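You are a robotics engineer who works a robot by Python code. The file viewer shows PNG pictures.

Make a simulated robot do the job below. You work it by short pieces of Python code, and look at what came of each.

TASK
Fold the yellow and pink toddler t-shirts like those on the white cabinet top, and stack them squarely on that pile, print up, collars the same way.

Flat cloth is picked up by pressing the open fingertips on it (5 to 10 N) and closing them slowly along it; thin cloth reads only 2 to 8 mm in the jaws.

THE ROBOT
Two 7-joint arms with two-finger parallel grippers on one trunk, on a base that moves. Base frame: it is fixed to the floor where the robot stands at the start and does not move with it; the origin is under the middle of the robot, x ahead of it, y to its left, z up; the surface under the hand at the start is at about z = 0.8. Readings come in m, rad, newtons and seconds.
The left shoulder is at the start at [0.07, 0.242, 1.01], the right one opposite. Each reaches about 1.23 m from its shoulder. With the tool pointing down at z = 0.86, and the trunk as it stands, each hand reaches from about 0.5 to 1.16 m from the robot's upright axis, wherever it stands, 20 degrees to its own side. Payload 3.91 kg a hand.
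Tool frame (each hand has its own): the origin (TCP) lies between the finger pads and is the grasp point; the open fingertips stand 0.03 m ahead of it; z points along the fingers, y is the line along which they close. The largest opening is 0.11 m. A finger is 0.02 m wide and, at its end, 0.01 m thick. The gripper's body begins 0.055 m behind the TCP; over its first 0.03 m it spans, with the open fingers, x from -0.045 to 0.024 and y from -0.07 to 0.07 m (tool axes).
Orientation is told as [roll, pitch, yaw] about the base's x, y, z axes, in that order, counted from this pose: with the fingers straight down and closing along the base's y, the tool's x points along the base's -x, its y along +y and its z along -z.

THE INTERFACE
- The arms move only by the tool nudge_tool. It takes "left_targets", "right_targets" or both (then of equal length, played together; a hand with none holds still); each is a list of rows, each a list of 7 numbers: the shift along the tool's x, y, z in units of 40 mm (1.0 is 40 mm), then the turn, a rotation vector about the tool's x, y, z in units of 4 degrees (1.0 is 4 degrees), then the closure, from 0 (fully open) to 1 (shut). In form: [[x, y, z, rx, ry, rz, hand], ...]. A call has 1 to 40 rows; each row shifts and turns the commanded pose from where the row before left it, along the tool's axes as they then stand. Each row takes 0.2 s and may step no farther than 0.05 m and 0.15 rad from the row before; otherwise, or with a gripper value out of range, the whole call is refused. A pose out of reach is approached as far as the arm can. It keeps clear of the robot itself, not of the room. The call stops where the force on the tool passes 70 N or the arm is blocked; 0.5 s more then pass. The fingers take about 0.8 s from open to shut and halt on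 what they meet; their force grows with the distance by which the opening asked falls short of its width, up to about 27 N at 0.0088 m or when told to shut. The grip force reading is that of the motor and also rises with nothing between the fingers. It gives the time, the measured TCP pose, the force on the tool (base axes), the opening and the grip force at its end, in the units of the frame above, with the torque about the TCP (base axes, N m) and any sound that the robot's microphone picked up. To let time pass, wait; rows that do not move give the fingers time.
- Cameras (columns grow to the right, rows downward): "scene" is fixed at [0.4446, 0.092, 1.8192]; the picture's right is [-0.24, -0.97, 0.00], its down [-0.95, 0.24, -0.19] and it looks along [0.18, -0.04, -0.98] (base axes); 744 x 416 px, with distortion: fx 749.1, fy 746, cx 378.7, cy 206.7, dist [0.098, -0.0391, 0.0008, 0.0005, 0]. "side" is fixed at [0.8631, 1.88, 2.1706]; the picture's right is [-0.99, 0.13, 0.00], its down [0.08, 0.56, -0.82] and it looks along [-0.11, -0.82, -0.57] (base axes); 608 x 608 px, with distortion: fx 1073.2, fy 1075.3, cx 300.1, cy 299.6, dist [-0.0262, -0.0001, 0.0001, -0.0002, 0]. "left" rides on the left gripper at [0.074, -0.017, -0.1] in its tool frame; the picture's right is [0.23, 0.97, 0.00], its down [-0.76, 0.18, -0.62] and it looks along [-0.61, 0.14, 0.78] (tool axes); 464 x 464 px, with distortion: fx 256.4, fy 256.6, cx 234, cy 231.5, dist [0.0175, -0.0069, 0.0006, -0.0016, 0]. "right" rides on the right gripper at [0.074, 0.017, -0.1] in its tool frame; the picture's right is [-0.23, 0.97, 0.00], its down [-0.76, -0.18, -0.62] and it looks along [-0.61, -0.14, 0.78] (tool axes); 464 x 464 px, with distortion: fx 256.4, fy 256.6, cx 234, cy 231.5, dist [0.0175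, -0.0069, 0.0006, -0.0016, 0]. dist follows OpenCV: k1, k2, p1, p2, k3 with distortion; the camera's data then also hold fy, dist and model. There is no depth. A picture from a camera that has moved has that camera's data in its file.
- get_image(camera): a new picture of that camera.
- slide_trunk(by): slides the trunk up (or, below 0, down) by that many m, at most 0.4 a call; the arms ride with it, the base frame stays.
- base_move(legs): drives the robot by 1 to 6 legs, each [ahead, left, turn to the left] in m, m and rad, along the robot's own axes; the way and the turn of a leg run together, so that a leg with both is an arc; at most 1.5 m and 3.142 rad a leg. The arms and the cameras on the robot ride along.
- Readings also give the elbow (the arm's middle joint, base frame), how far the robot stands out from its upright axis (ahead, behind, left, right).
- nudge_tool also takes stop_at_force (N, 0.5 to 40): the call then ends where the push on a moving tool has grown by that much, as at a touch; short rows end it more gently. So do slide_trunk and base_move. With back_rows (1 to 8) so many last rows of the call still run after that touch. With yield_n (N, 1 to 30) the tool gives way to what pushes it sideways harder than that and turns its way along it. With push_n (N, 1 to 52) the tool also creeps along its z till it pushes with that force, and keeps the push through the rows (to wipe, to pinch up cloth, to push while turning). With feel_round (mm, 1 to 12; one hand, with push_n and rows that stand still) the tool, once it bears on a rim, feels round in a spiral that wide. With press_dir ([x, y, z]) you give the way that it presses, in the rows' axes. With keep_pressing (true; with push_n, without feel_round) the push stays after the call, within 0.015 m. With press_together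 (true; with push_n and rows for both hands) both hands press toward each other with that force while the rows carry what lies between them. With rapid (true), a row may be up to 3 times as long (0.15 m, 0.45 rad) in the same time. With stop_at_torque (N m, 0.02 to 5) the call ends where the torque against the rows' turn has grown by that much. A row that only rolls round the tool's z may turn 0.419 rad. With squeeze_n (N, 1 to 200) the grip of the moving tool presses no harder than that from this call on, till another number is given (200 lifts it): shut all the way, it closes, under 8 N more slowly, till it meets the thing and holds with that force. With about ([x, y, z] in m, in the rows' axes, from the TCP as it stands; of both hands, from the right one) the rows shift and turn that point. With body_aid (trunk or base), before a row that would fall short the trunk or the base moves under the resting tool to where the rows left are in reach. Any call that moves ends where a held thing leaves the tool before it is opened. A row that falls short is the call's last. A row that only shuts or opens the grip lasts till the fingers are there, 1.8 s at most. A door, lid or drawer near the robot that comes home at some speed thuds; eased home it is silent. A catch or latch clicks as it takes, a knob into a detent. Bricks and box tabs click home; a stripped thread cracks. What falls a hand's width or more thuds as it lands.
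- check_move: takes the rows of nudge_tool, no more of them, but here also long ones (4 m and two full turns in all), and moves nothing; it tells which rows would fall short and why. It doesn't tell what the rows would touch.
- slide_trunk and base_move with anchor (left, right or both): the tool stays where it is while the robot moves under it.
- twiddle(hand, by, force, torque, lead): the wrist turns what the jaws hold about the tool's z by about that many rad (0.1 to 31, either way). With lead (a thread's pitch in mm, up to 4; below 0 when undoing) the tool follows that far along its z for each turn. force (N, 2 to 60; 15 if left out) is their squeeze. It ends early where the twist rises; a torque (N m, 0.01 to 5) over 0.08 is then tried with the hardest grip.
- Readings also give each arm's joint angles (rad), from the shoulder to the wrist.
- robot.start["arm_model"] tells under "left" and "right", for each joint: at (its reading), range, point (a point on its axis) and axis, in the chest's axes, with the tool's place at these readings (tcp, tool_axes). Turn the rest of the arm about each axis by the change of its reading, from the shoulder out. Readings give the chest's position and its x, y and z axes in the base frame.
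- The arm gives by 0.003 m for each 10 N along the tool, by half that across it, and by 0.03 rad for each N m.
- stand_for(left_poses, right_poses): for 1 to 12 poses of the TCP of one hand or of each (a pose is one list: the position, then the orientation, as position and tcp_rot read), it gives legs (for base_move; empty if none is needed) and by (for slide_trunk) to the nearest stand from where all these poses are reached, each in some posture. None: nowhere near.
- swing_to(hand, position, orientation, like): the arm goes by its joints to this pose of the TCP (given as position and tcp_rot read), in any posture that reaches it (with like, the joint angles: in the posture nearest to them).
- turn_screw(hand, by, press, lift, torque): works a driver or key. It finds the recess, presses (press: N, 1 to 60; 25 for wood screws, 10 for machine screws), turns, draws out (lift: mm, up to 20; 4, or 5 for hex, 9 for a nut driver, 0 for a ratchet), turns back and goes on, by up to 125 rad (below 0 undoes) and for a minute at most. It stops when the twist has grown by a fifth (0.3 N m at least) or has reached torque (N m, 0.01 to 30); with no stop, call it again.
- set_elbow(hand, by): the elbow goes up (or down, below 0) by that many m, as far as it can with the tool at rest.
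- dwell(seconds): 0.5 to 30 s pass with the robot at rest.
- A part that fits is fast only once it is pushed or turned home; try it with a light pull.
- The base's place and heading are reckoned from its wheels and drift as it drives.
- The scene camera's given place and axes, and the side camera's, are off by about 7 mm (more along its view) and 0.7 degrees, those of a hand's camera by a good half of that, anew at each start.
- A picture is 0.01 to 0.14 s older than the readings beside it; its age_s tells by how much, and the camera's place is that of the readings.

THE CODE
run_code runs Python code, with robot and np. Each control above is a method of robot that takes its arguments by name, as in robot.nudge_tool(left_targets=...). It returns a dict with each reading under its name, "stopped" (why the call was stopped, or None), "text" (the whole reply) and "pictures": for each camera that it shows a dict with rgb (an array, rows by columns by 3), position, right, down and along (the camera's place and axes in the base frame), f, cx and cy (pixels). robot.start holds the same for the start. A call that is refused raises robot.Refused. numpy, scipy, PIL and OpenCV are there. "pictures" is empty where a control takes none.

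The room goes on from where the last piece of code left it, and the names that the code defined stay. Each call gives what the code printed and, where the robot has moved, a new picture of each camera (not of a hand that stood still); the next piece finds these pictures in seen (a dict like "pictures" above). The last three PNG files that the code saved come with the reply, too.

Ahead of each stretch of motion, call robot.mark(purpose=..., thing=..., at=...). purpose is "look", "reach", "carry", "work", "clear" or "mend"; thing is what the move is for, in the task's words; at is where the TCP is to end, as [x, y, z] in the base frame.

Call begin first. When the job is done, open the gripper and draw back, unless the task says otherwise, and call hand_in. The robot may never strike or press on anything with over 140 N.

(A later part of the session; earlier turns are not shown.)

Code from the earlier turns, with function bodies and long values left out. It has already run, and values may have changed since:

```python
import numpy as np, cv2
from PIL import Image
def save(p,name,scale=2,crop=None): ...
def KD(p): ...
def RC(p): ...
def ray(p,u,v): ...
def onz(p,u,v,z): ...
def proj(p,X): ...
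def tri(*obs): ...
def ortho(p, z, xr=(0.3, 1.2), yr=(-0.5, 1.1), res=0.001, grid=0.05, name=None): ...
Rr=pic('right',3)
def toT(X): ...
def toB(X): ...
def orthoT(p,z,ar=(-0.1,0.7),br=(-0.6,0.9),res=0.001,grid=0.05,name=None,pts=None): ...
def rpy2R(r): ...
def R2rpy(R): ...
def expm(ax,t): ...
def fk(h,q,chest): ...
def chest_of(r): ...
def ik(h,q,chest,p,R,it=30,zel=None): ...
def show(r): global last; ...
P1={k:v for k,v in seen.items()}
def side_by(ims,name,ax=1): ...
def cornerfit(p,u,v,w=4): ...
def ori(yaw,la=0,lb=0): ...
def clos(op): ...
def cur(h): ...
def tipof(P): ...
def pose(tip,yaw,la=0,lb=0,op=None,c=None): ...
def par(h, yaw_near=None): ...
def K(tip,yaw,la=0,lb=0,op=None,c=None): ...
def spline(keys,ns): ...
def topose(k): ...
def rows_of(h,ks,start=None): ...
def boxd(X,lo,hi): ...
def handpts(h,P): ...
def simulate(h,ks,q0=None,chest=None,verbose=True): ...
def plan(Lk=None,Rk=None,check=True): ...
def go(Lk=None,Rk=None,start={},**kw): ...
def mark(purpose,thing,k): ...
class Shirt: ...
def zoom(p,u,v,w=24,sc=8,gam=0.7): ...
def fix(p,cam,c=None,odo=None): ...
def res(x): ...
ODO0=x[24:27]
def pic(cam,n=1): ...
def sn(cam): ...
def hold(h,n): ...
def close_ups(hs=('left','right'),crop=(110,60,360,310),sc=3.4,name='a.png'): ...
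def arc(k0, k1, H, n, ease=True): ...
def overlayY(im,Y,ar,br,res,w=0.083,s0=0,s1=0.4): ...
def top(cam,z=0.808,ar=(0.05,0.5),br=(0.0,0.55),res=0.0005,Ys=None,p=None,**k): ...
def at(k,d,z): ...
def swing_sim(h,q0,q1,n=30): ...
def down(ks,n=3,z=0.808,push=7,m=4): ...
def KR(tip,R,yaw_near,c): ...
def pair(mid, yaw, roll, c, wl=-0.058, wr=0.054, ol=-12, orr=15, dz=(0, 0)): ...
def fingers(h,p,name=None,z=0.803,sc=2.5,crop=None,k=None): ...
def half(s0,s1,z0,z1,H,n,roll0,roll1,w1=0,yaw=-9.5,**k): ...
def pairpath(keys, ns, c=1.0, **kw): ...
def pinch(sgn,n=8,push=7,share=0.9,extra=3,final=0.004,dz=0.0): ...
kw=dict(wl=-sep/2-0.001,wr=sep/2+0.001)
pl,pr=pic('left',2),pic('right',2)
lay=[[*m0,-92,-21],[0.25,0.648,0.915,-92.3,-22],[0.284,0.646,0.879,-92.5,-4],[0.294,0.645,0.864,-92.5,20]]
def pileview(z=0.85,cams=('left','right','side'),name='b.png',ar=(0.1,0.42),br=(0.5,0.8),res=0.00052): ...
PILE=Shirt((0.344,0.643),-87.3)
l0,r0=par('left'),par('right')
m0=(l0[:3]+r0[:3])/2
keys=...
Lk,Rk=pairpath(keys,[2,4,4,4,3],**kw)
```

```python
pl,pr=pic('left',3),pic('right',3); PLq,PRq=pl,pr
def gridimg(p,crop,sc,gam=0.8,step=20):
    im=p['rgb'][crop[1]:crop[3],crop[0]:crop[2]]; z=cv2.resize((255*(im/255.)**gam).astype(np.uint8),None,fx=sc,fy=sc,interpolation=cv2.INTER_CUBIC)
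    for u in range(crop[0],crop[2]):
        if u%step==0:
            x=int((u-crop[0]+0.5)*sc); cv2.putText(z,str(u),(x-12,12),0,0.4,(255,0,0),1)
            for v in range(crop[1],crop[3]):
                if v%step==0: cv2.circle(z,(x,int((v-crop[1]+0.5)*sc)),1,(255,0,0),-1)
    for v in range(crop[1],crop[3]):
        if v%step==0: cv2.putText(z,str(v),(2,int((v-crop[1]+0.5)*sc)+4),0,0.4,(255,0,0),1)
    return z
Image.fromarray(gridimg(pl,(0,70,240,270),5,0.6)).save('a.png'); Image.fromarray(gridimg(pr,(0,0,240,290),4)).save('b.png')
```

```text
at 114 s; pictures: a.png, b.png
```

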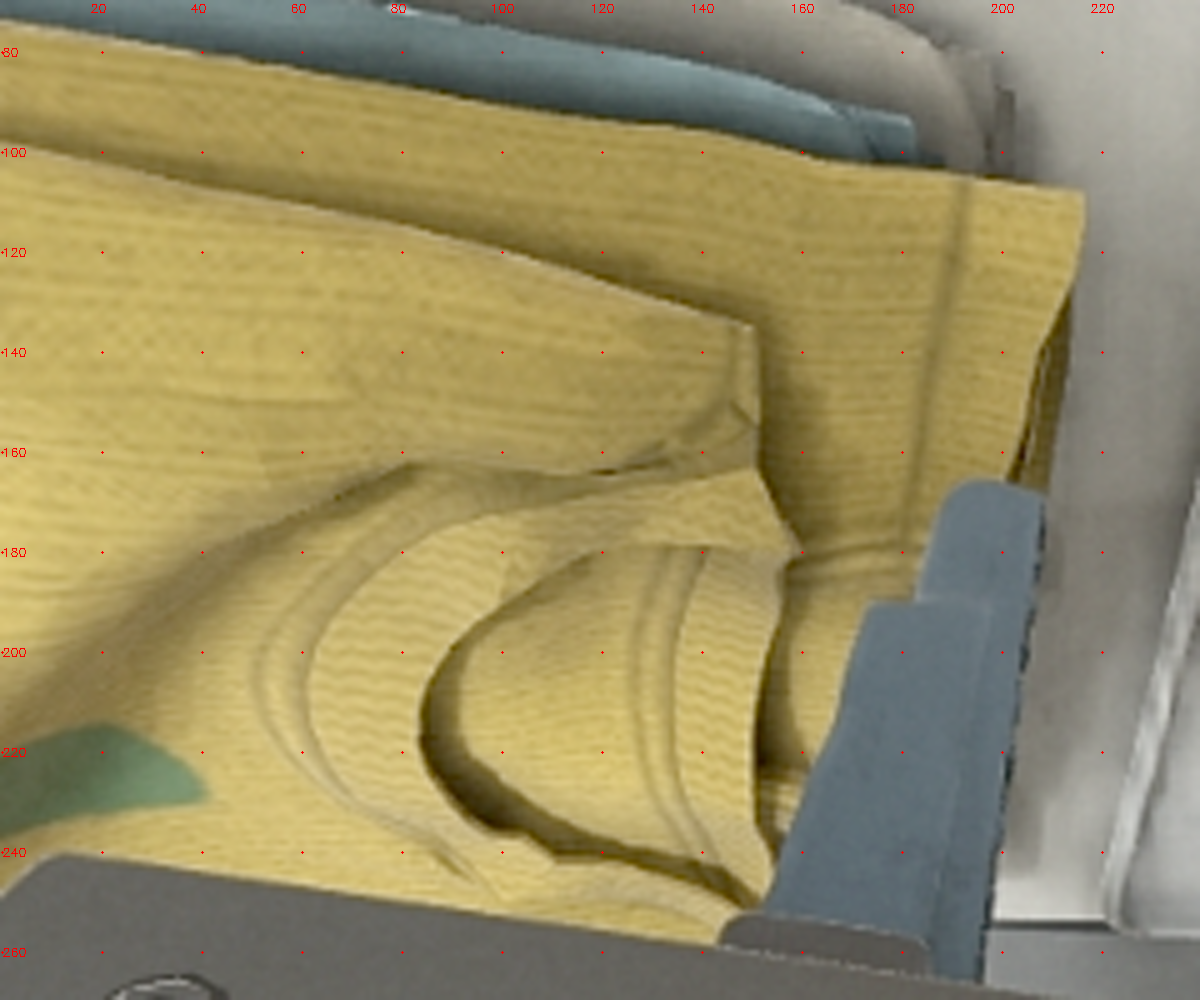

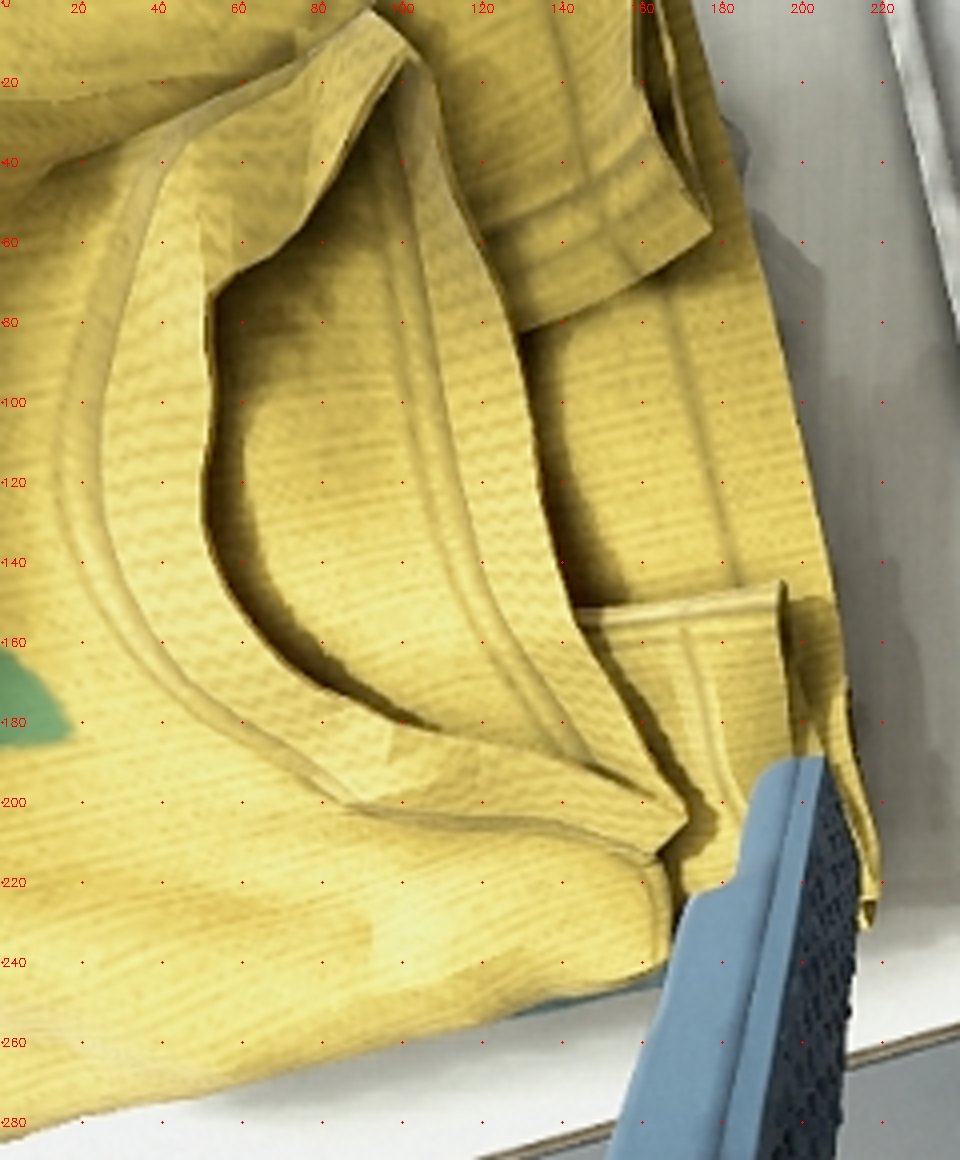

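```python
for nm,a,b in(('leaf tip',(41,228.5),(18,183.5)),('rib seam L',(150,163),(93,1)),('neck pt L',(159,179),(103,13)),('flapL stitch',(180,179),(146,45)),('front rib low',(84,216),(50,120)),('back rib/flapR',(151,224),(143,151)),('rib kink',(111,241),(97,180))):
    X,e=tri((pl,*a),(pr,*b)); print(nm,toT(X),np.round(e,4))
from scipy.ndimage import uniform_filter,gaussian_filter
def sweep(ps,zs,ar,br,res=0.0007,win=15):
    best=None
    for z in zs:
        g=[cv2.cvtColor(orthoT(p,z,ar,br,res,grid=0),cv2.COLOR_RGB2GRAY).astype(float) for p in ps]
        ok=(g[0]>0)&(g[1]>0); g=[np.log(x+5) for x in g]; g=[gaussian_filter(x,0.8)-gaussian_filter(x,6) for x in g]
        c=uniform_filter(g[0]*g[1],win)/np.sqrt(uniform_filter(g[0]**2,win)*uniform_filter(g[1]**2,win)+1e-9)*(uniform_filter(ok*1.,win+8)>0.99)
        if best is None: best=c;Z=np.full(c.shape,z)
        else: m=c>best; best=np.where(m,c,best); Z[m]=z
    return Z,best
ar,br=(0.22,0.37),(0.56,0.74)
Z,C=sweep([pl,pr],np.arange(0.825,0.875,0.001),ar,br,0.0005,19)
print('     ',np.round(np.arange(0.72,0.575,-0.01),2))
for a in np.arange(0.35,0.225,-0.01):
    i=int((ar[1]-a)/0.0005); print('%.2f'%a,' '.join(('%4d'%round(1000*Z[i,int((br[1]-b)/0.0005)]) if C[i,int((br[1]-b)/0.0005)]>0.6 else '   .') for b in np.arange(0.72,0.575,-0.01)))
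```

```text
leaf tip [0.2367 0.6291 0.8593] [0.0003 0.0003]
rib seam L [0.3168 0.6965 0.86  ] [0.0008 0.0008]
neck pt L [0.3212 0.6892 0.8652] [0. 0.]
flapL stitch [0.3332 0.6773 0.8498] [0.0002 0.0002]
front rib low [0.2738 0.6542 0.8663] [0.0015 0.0015]
back rib/flapR [0.3105 0.6271 0.8494] [0.0003 0.0003]
rib kink [0.2816 0.619  0.8616] [0. 0.]
      [0.72 0.71 0.7  0.69 0.68 0.67 0.66 0.65 0.64 0.63 0.62 0.61 0.6  0.59
 0.58]
0.35    .    .    .    .    .    .  832  835    .    .  848    .    .    .    .
0.34    .    .    .    .  868    .    .    .    .    .    .  864    .  830    .
0.33    .    .    .  843  849  849    .    .    .    .    .    .    .    .    .
0.32    .    .    .  834  840  851  847  845  848  872    .  862  855  846    .
0.31    .    .    .    .  846  825  847  847  849  850  859  832  825    .    .
0.30    .    .    .  846  846    .  845  844  846  846  832  826  865  841    .
0.29    .    .    .  862  846  861    .  845  844  841  857  859  866  845    .
0.28    .    .  831  860  859  860  857  857  858  856  861  867  866  845    .
0.27    .    .    .    .    .  858  858  859  866  864  862    .  844    .  844
0.26    .    .  826    .    .  830  858  858  856  856  860  866  843    .  843
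0.25    .    .    .    .    .    .  825  857  868    .    .    .  856    .    .
0.24    .    .    .    .    .    .    .    .    .  860    .    .    .    .    .
0.23    .    .    .    .    .    .    .    .    .    .  860    .    .    .    .
at 114 s; pictures: none, as the robot has not moved
```

```python
print('neck R',toT(onz(pr,171,204,0.853)),'shoulder R',toT(onz(pr,166,238,0.848)),'shoulder L',toT(onz(pl,151,135,0.857)))
l0,r0=par('left'),par('right'); m0=(l0[:3]+r0[:3])/2
kw2=dict(wl=-0.052,wr=0.052,dz=(0,-0.002))
op=0.032; ao=0.3255
keys=[[*m0,-92.5,-8,clos(0.026)],[0.318,0.644,0.878,-92.5,-2,clos(op)],[ao-op/2,0.644,0.865,-92.5,0,clos(op)],[ao-op/2,0.644,0.846,-92.5,0,clos(op)]]
Lk,Rk=pairpath(keys,[3,2,3],**kw2)
plan(Lk,Rk,check=False)
mark('mend','yellow t-shirt',Rk[-1])
r=go(Lk,Rk)
close_ups(crop=(40,40,380,320),sc=2.6)
```

```text
neck R [0.3155 0.5911 0.853 ] shoulder R [0.3021 0.5673 0.848 ] shoulder L [0.3174 0.7127 0.857 ]
left 8 rows; max step 0.017 m 0.040 rad
left shelf 0.034 (row 2) table 0.120 ikerr 0.0001 q [ 1.93  1.02 -1.73  1.59  1.94 -1.61 -1.02] elbow [-0.12  0.98  0.98]
right 8 rows; max step 0.017 m 0.045 rad
right shelf 0.039 (row 2) table 0.110 ikerr 0.0001 q [ 1.84  0.02 -1.61  1.24 -1.23  1.37 -0.31] elbow [0.1  0.08 1.02]
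hand-hand 0.026 (row 0)
t 116.5 stopped None
left T [0.3125 0.7023 0.8752] rpyT [  0.2 -12.  -92.2] F [-0.1, 0.0, 0.9] open 0.0317 gf 0.1 
    q [1.934, 1.03, -1.717, 1.609, 1.93, -1.609, -1.005] elb [-0.1274  0.9793  0.986 ]
right T [0.3079 0.584  0.8736] rpyT [ -0.   15.  -92.4] F [-0.1, -0.2, 0.7] open 0.0312 gf 0.0 
    q [1.848, 0.026, -1.604, 1.262, -1.23, 1.372, -0.3] elb [0.0963 0.0721 1.028 ]
  | left joints allow a turn about the tool's z of: [1.92, -4.189]
  | right joints allow a turn about the tool's z of: [3.84, -2.618]
left now [  0.3123   0.6961   0.8459 -92.2252   0.2957  11.9724   0.7091] miss [ 0.0006  0.0001 -0.0001  0.2748 -0.2277 -0.0162]
right now [  0.3082   0.5918   0.8446 -92.4151  -0.6326 -14.9982   0.7091] miss [ 0.001  -0.0003  0.0006  0.0849  0.0217 -0.0124]
at 117 s; pictures: scene, right, left, side, a.png
```

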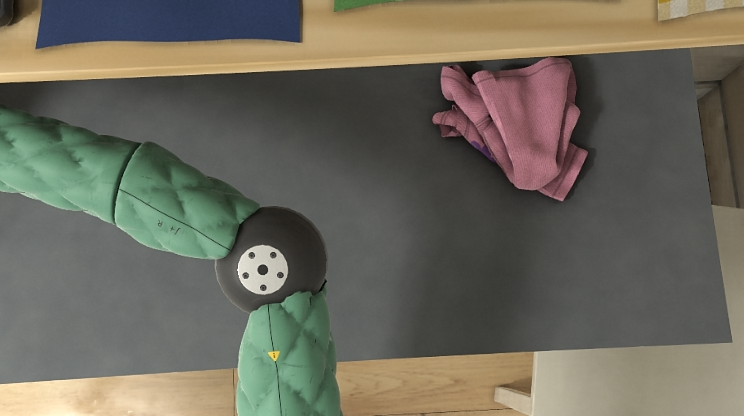

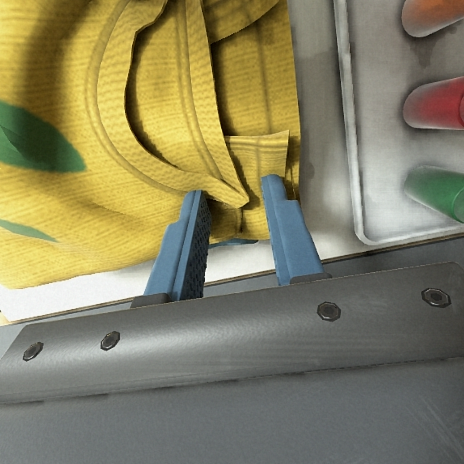

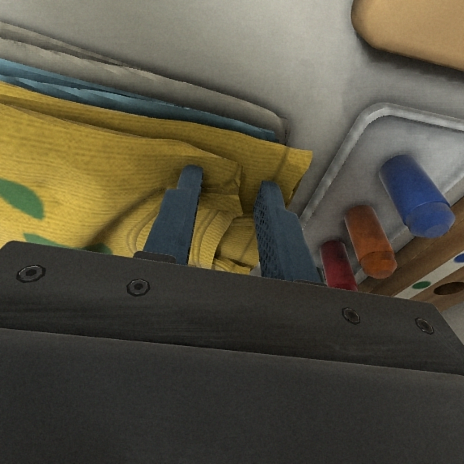

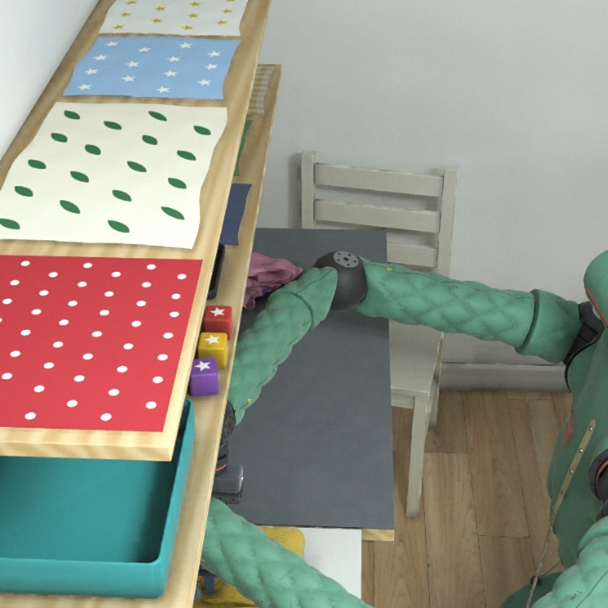

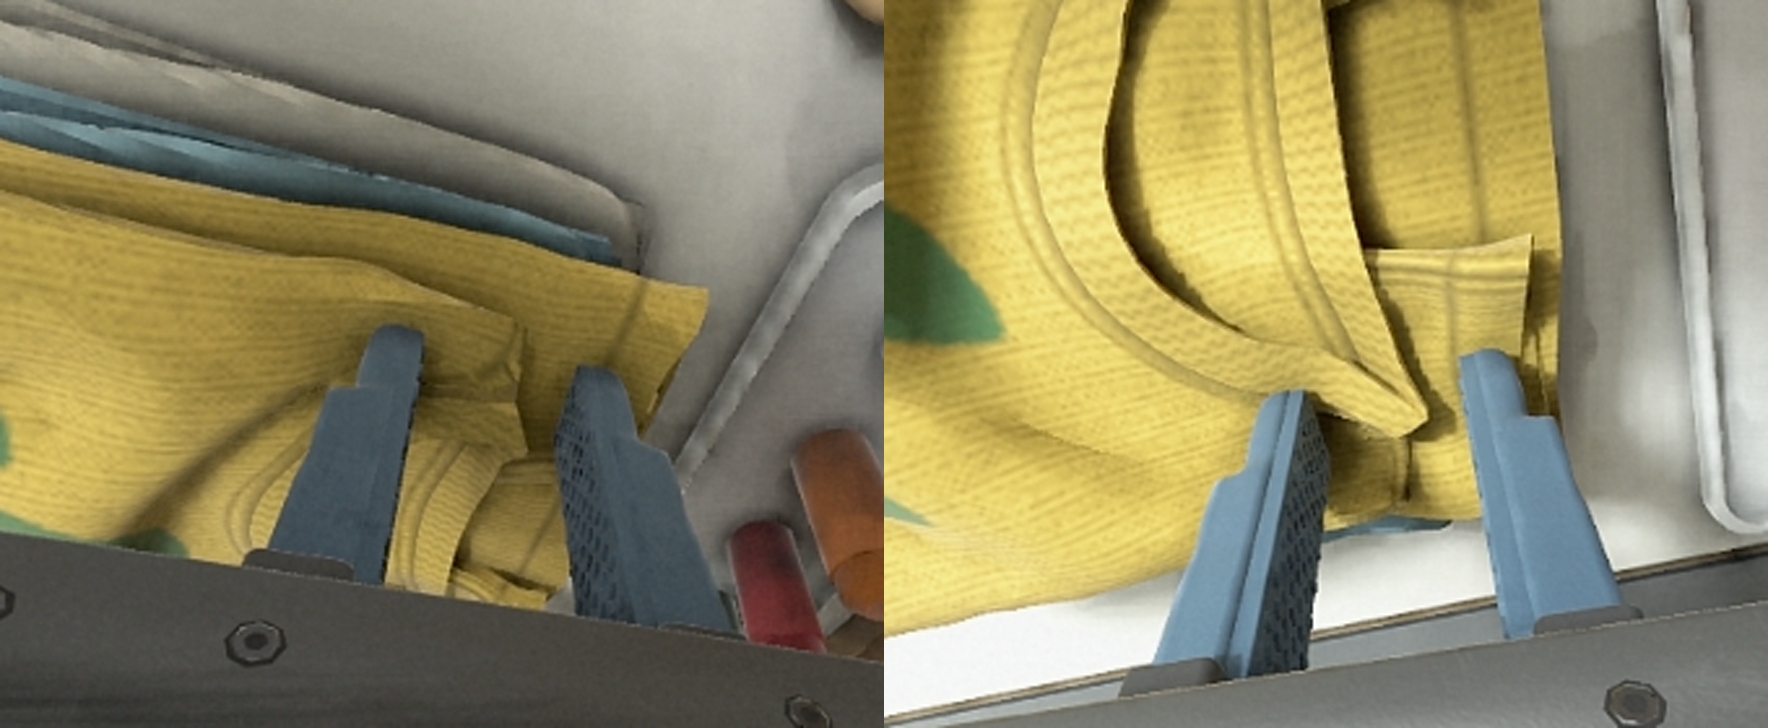

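```python
l0,r0=par('left'),par('right'); m0=(l0[:3]+r0[:3])/2; m0[2]+=0.001
c0=clos(0.0315)
keys=[[*m0,-92.5,0,c0],[m0[0],m0[1],0.8435,-92.5,0,c0],[m0[0]+0.0135,m0[1]-0.0006,0.8435,-92.5,0,clos(0.003)],[m0[0]+0.0135,m0[1]-0.0006,0.8435,-92.5,0,1.]]
a=spline(keys[:2],[1]); b=spline(keys[1:3],[6]); c=np.array([keys[3]]*3)
o=[pair(k[:3],k[3],k[4],k[5],**kw2) for k in np.vstack([a,b,c])]
r=go(np.array([x[0] for x in o]),np.array([x[1] for x in o]))
close_ups(crop=(40,40,380,320),sc=2.6)
pileview()
```

```text
t 119.2 stopped None
left T [0.3264 0.7013 0.8727] rpyT [ -0.  -12.1 -92.5] F [-0.2, 0.1, 0.7] open 0.0024 gf 27.3 
    q [1.92, 1.007, -1.71, 1.571, 1.929, -1.611, -1.026] elb [-0.1168  0.9722  0.985 ]
right T [0.3208 0.5843 0.87  ] rpyT [  0.   15.  -92.4] F [-0.6, 0.3, 0.2] open 0.0022 gf 26.8 
    q [1.84, 0.014, -1.606, 1.223, -1.232, 1.377, -0.328] elb [0.0972 0.0783 1.023 ]
  | left joints allow a turn about the tool's z of: [1.92, -4.189]
  | right joints allow a turn about the tool's z of: [3.84, -2.618]
left now [  0.3261   0.695    0.8434 -92.5297   0.5336  12.0776   1.    ] miss [ 0.0001 -0.0003 -0.0001 -0.0297  0.0102  0.089 ]
right now [  0.3212   0.5921   0.841  -92.3578  -0.6176 -14.9988   1.    ] miss [-0.0003  0.0007 -0.0005  0.1422  0.0367 -0.0131]
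at 119 s; pictures: scene, right, left, side, a.png, b.png
```

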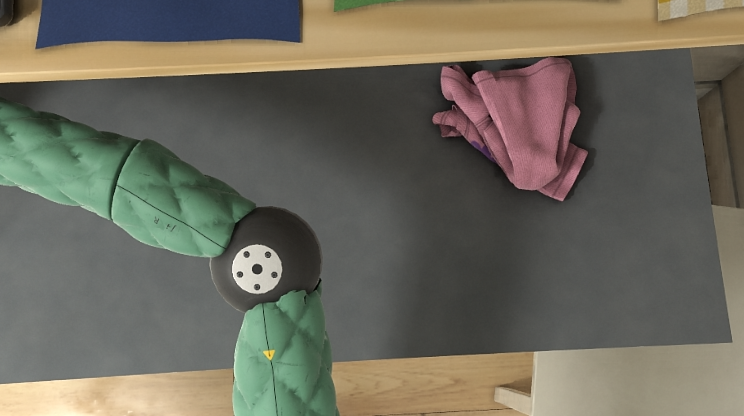

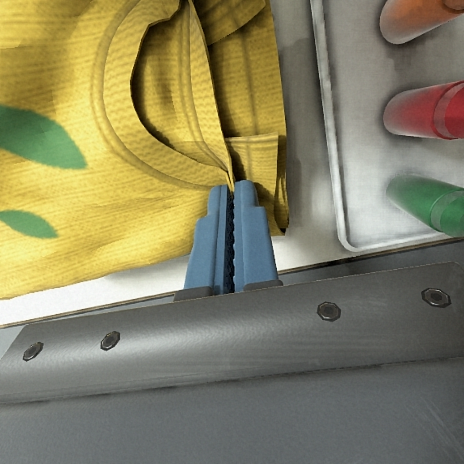

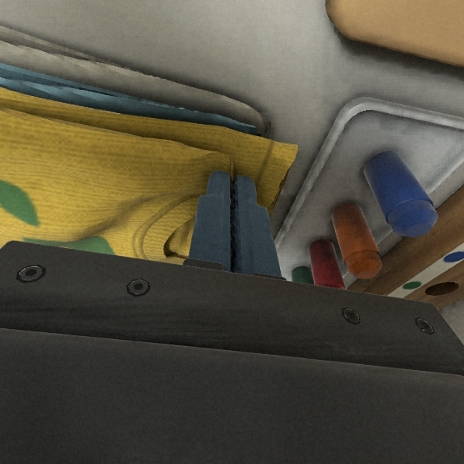

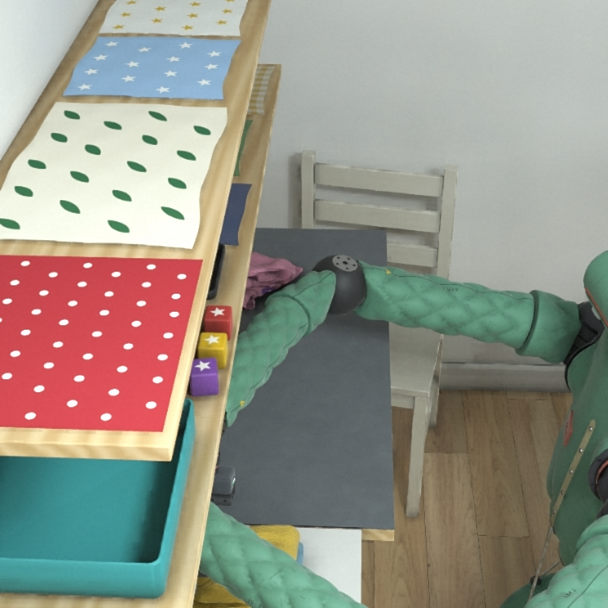

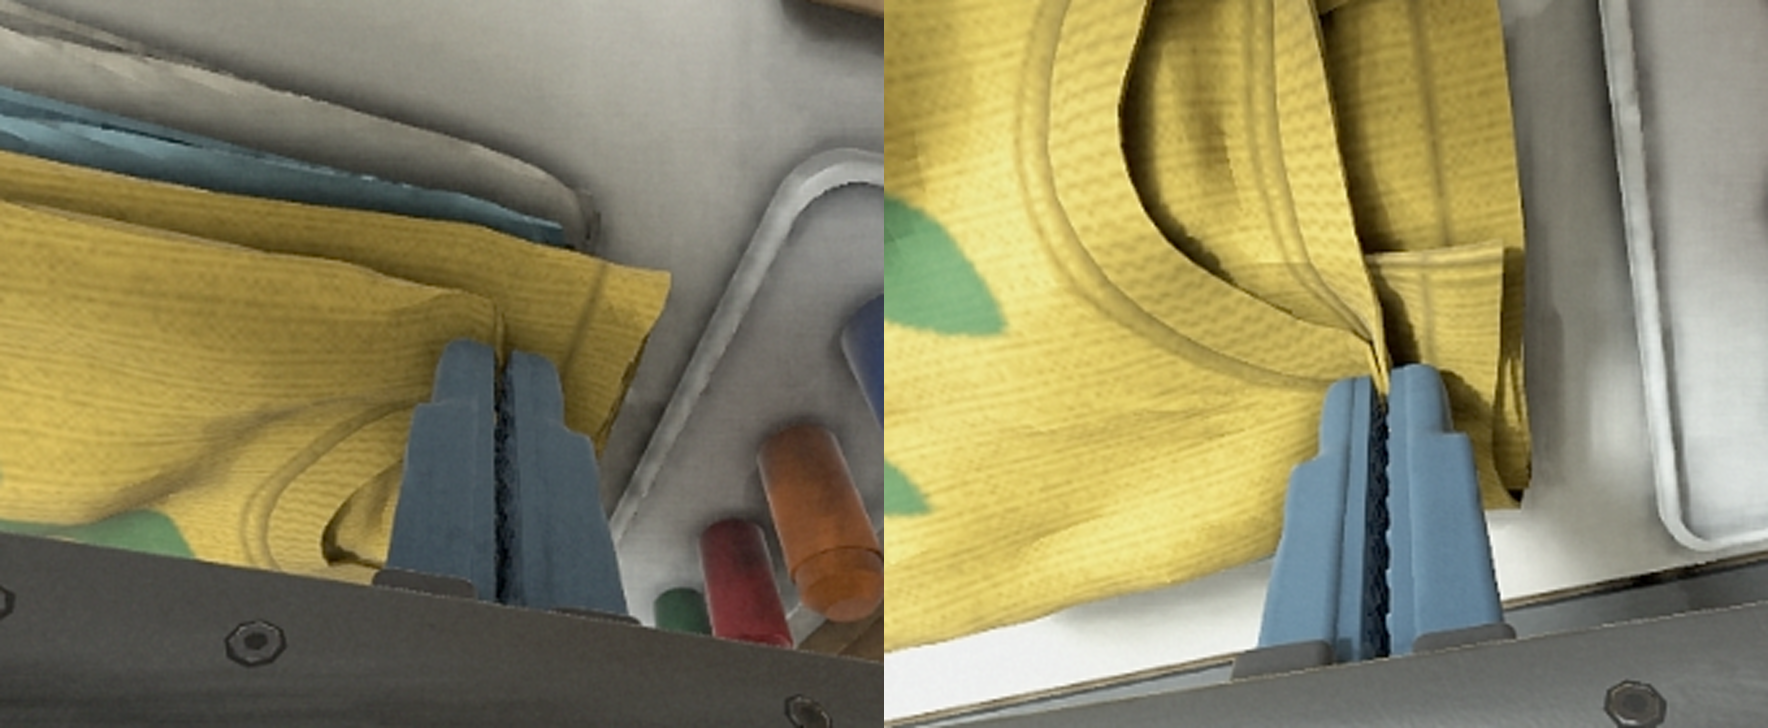

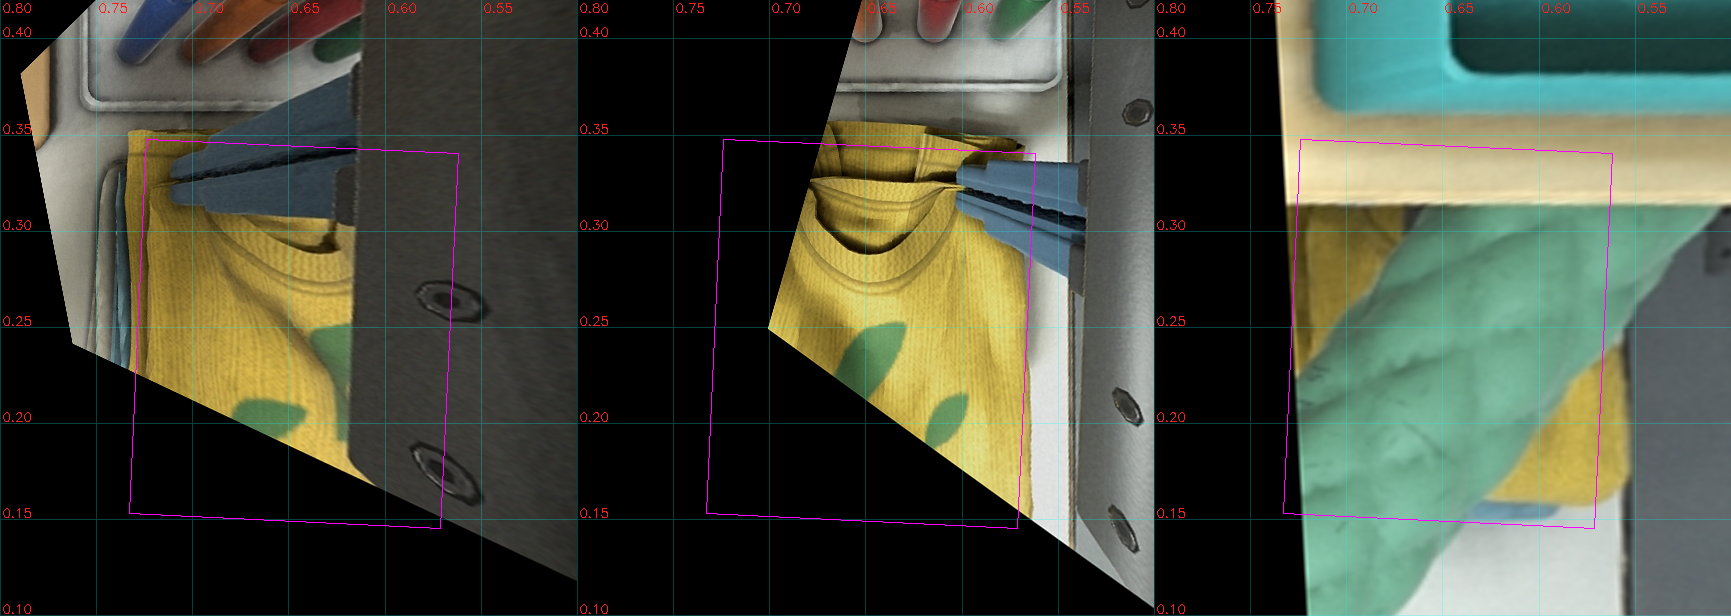

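```python
l0,r0=par('left'),par('right'); m0=(l0[:3]+r0[:3])/2; m0[2]+=0.001
c=clos(0.018)
keys=[[*m0,-92.5,0,1.],[m0[0]+0.007,m0[1],0.849,-92.5,0,c],[m0[0]+0.011,m0[1],0.854,-92.5,0,c],[m0[0]+0.032,m0[1],0.854,-92.5,-3,c],[m0[0]+0.030,m0[1],0.884,-92.5,-16,c],[0.29,0.63,0.905,-92.5,-27,c],[0.20,0.585,0.935,-92.5,-18,c]]
Lk,Rk=pairpath(keys,[3,1,3,3,3,5],**kw2)
plan(Lk,Rk,check=False)
mark('clear','yellow t-shirt',Rk[-1])
r=go(Lk,Rk)
close_ups(crop=(0,0,464,330),sc=1.9)
pileview(0.855)
```

```text
left 18 rows; max step 0.029 m 0.088 rad
left shelf 0.034 (row 10) table 0.118 ikerr 0.0001 q [ 2.05  1.17 -1.62  1.98  1.83 -1.49 -0.8 ] elbow [-0.2   1.02  0.99]
right 18 rows; max step 0.029 m 0.088 rad
right shelf 0.038 (row 10) table 0.108 ikerr 0.0001 q [ 2.06  0.19 -1.63  1.7  -1.4   1.27 -0.04] elbow [ 0.05 -0.02  1.13]
hand-hand 0.026 (row 14)
t 123.3 stopped None
left T [0.1933 0.6445 0.9624] rpyT [ 18.7 -11.4 -96.3] F [0.1, 0.2, 0.2] open 0.018 gf 0.1 
    q [2.063, 1.182, -1.62, 1.997, 1.824, -1.485, -0.791] elb [-0.2077  1.0222  0.992 ]
right T [0.1886 0.5263 0.9609] rpyT [ 18.6  14.3 -87.9] F [-0.4, -0.1, 0.5] open 0.0182 gf 0.0 
    q [2.072, 0.195, -1.628, 1.712, -1.395, 1.271, -0.024] elb [ 0.0474 -0.0196  1.137 ]
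  | left joints allow a turn about the tool's z of: [2.094, -3.84]
  | right joints allow a turn about the tool's z of: [3.84, -2.967]
left now [  0.2023   0.6379   0.9345 -94.3727 -17.4893  12.9754   0.8364] miss [-0.      0.0009 -0.0005  0.0347 -0.3057  0.0162]
right now [  0.1979   0.5336   0.9334 -90.3064 -18.3038 -14.4772   0.8364] miss [ 0.0002  0.0006  0.0004 -0.1954 -0.0741 -0.0137]
at 123 s; pictures: scene, right, left, side, a.png, b.png
```

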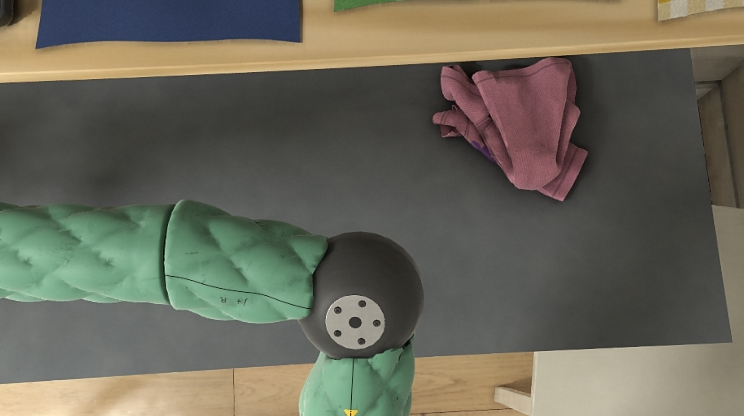

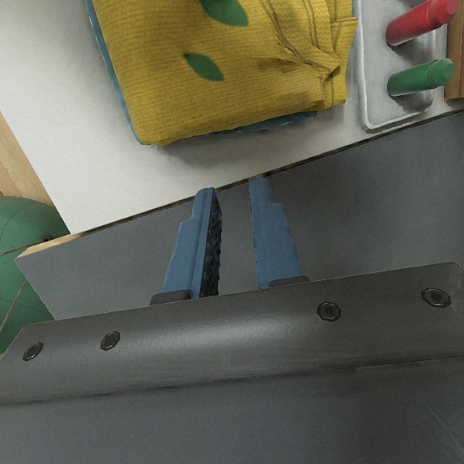

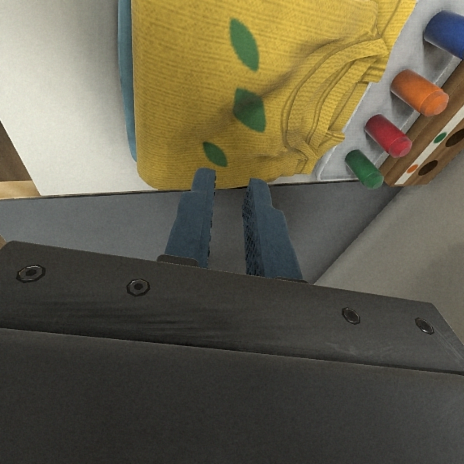

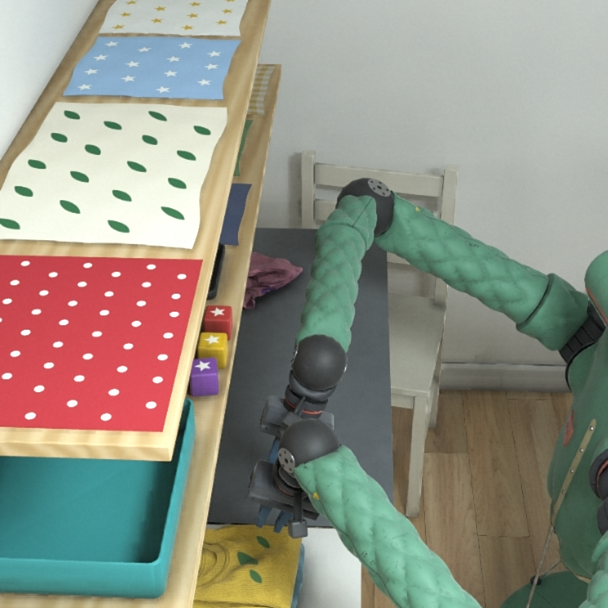

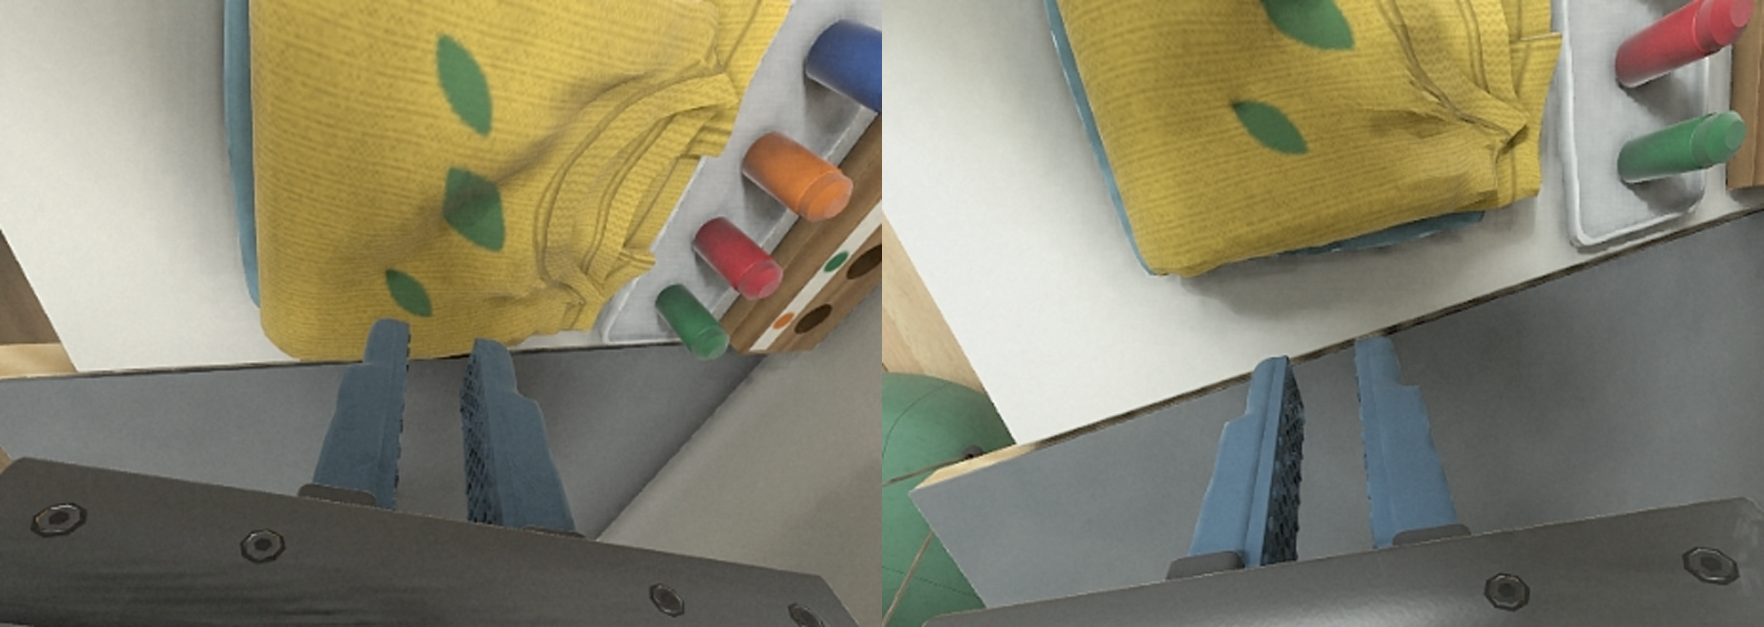

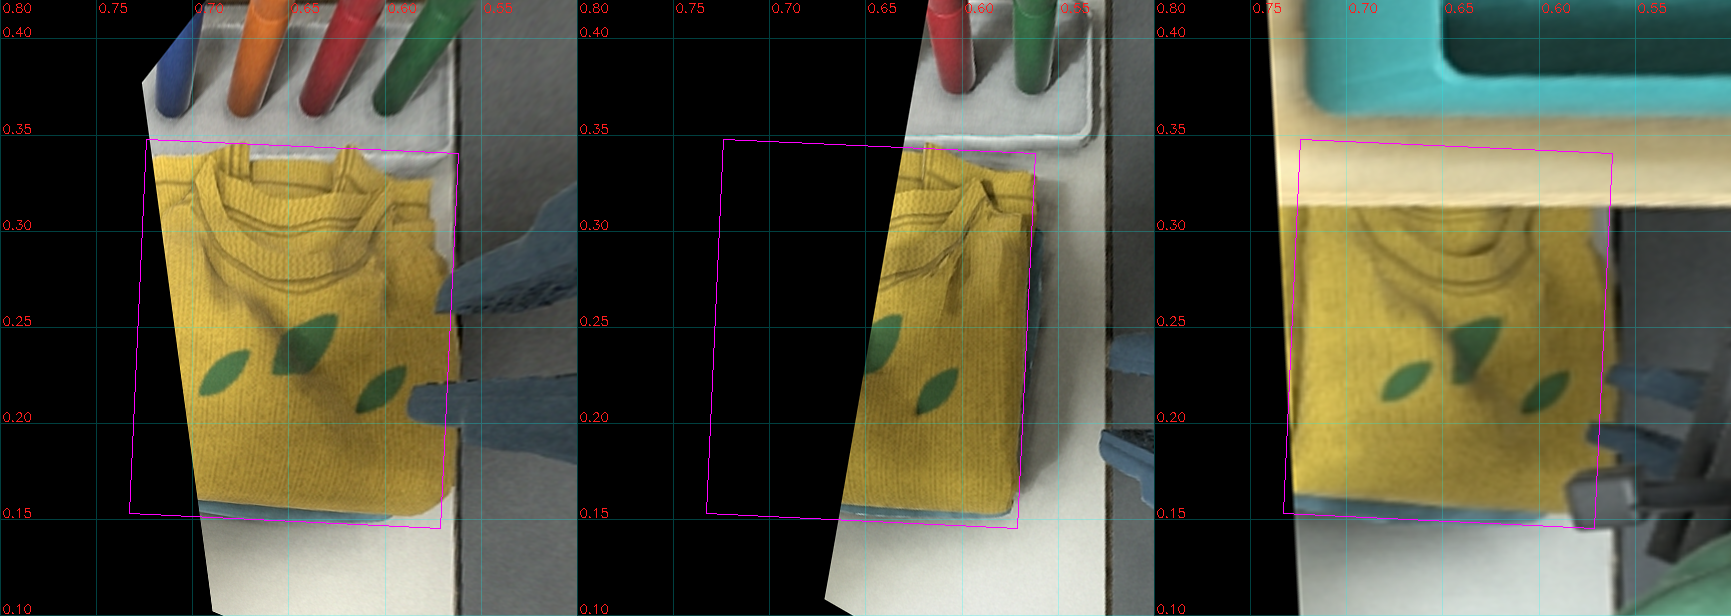

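```python
PS=pic('scene',8); PDk=pic('side',5); PR0=fix(Rr,'right',odo=ODO0)
Image.fromarray(gridimg(PS,(420,45,605,210),7,0.8)).save('a.png')
im=gridimg(PR0,(140,125,285,250),9,1.2); Image.fromarray(im[::-1,::-1]).save('b.png')
Image.fromarray(gridimg(PDk,(235,240,315,320),12,0.7,10)).save('c.png')
```

```text
at 123 s; pictures: a.png, b.png, c.png
```

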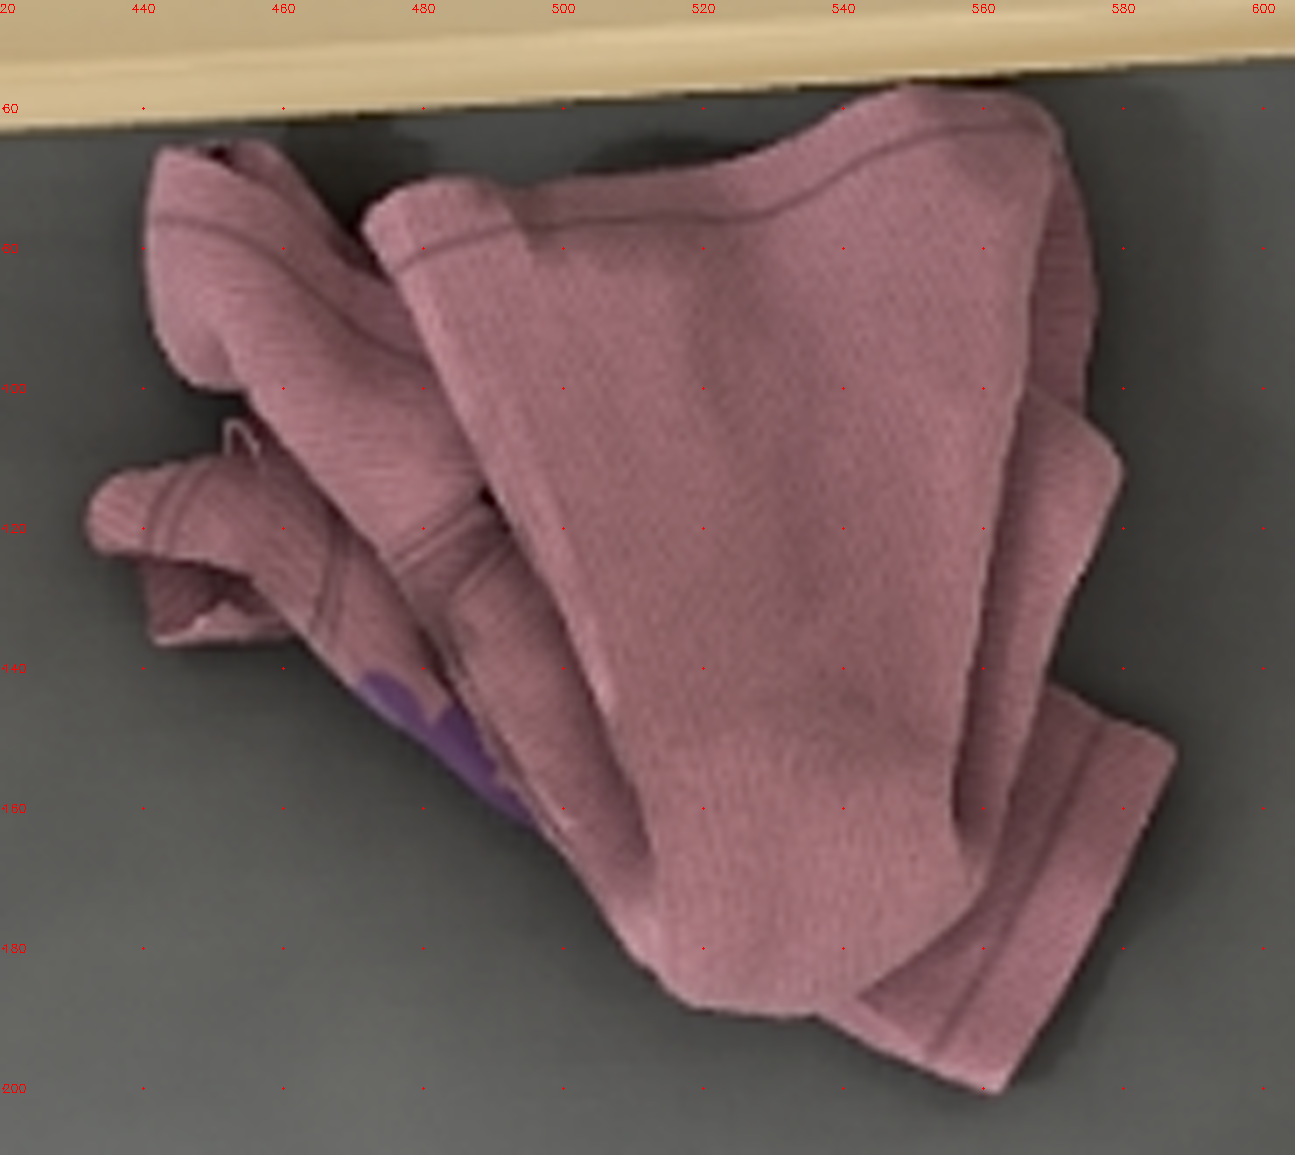

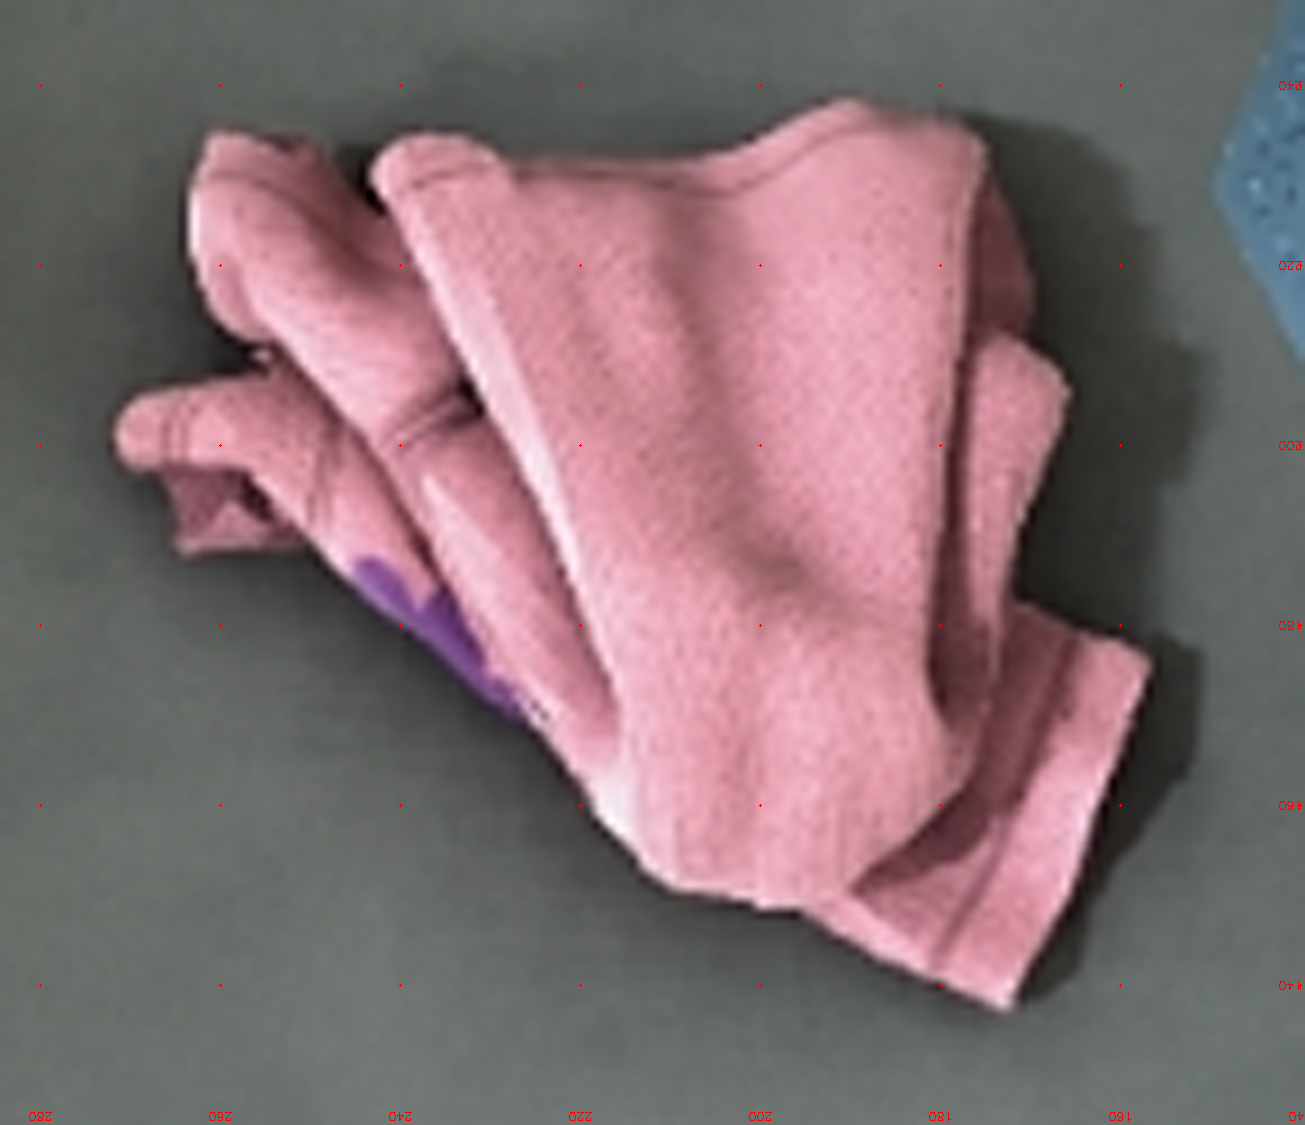

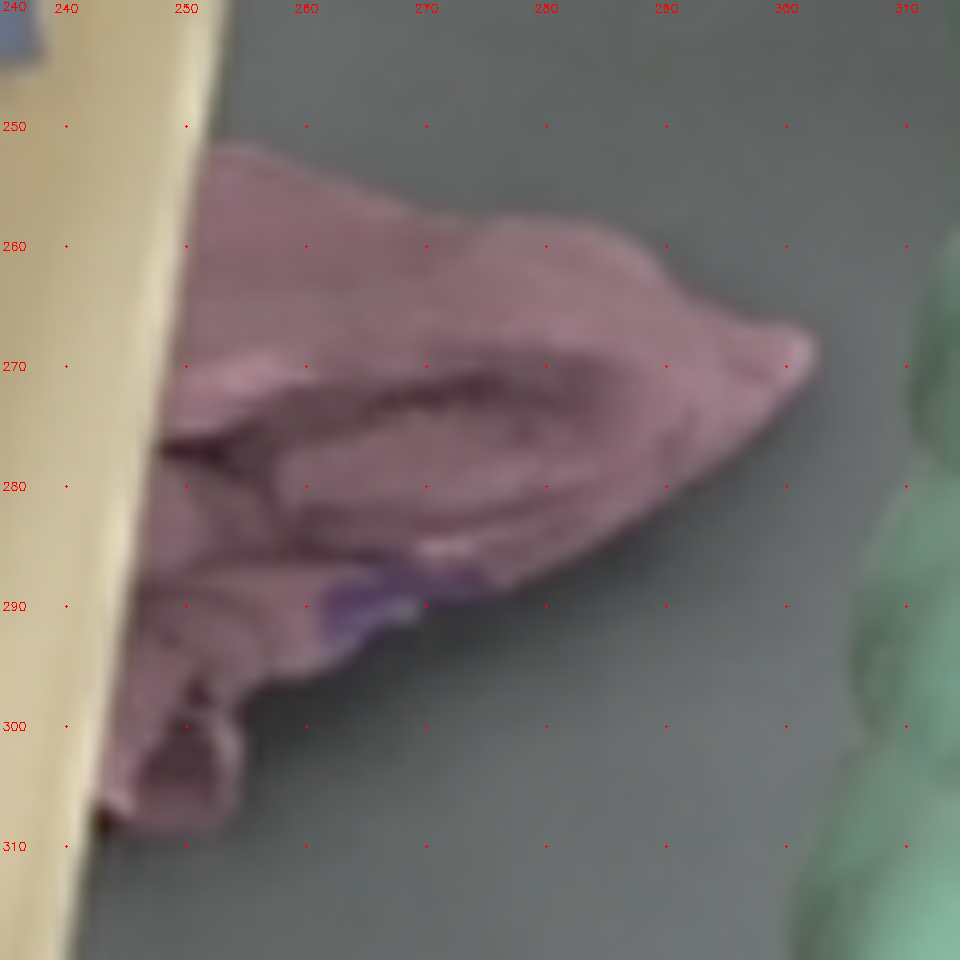

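```python
Image.fromarray(gridimg(fix(P1['side'],'side'),(280,130,480,530),3,0.8)).save('a.png')
Image.fromarray(gridimg(PS,(480,20,744,416),3,0.7)).save('b.png')
print('wall foot',[toT(onz(PDk,u,v,0)) for u,v in((450,390),(520,394))])
for nm,a,b in(('cuff B near',(562,200),(153,138)),('cuff B far',(587,152),(157,176)),('cuff A corner',(443,66),(261,234)),('rib fold',(432,119),(271.5,201)),('rib low',(441,136),(264,188)),('hem left',(472,76),(243,230)),('armhole A',(476,126),(240,200)),('print',(472,141),(244,187))):
    X,e=tri((PS,*a),(PR0,*b)); print(nm,toT(X),np.round(e,4))
```

```text
wall foot [array([-0.2492, -0.8556,  0.    ]), array([-0.4693, -0.8469,  0.    ])]
cuff B near [ 0.1742 -0.2833  0.8902] [0.0148 0.0148]
cuff B far [ 0.2589 -0.3299  0.8152] [0.0006 0.0006]
cuff A corner [ 0.3909 -0.142   0.8254] [0.0003 0.0003]
rib fold [ 0.3191 -0.1227  0.8143] [0.0004 0.0004]
rib low [ 0.2992 -0.1357  0.7975] [0.0011 0.0011]
hem left [ 0.3694 -0.179   0.8377] [0.0003 0.0003]
armhole A [ 0.2999 -0.1812  0.8365] [0.0025 0.0025]
print [ 0.2825 -0.1747  0.822 ] [0.0009 0.0009]
at 123 s; pictures: a.png, b.png
```

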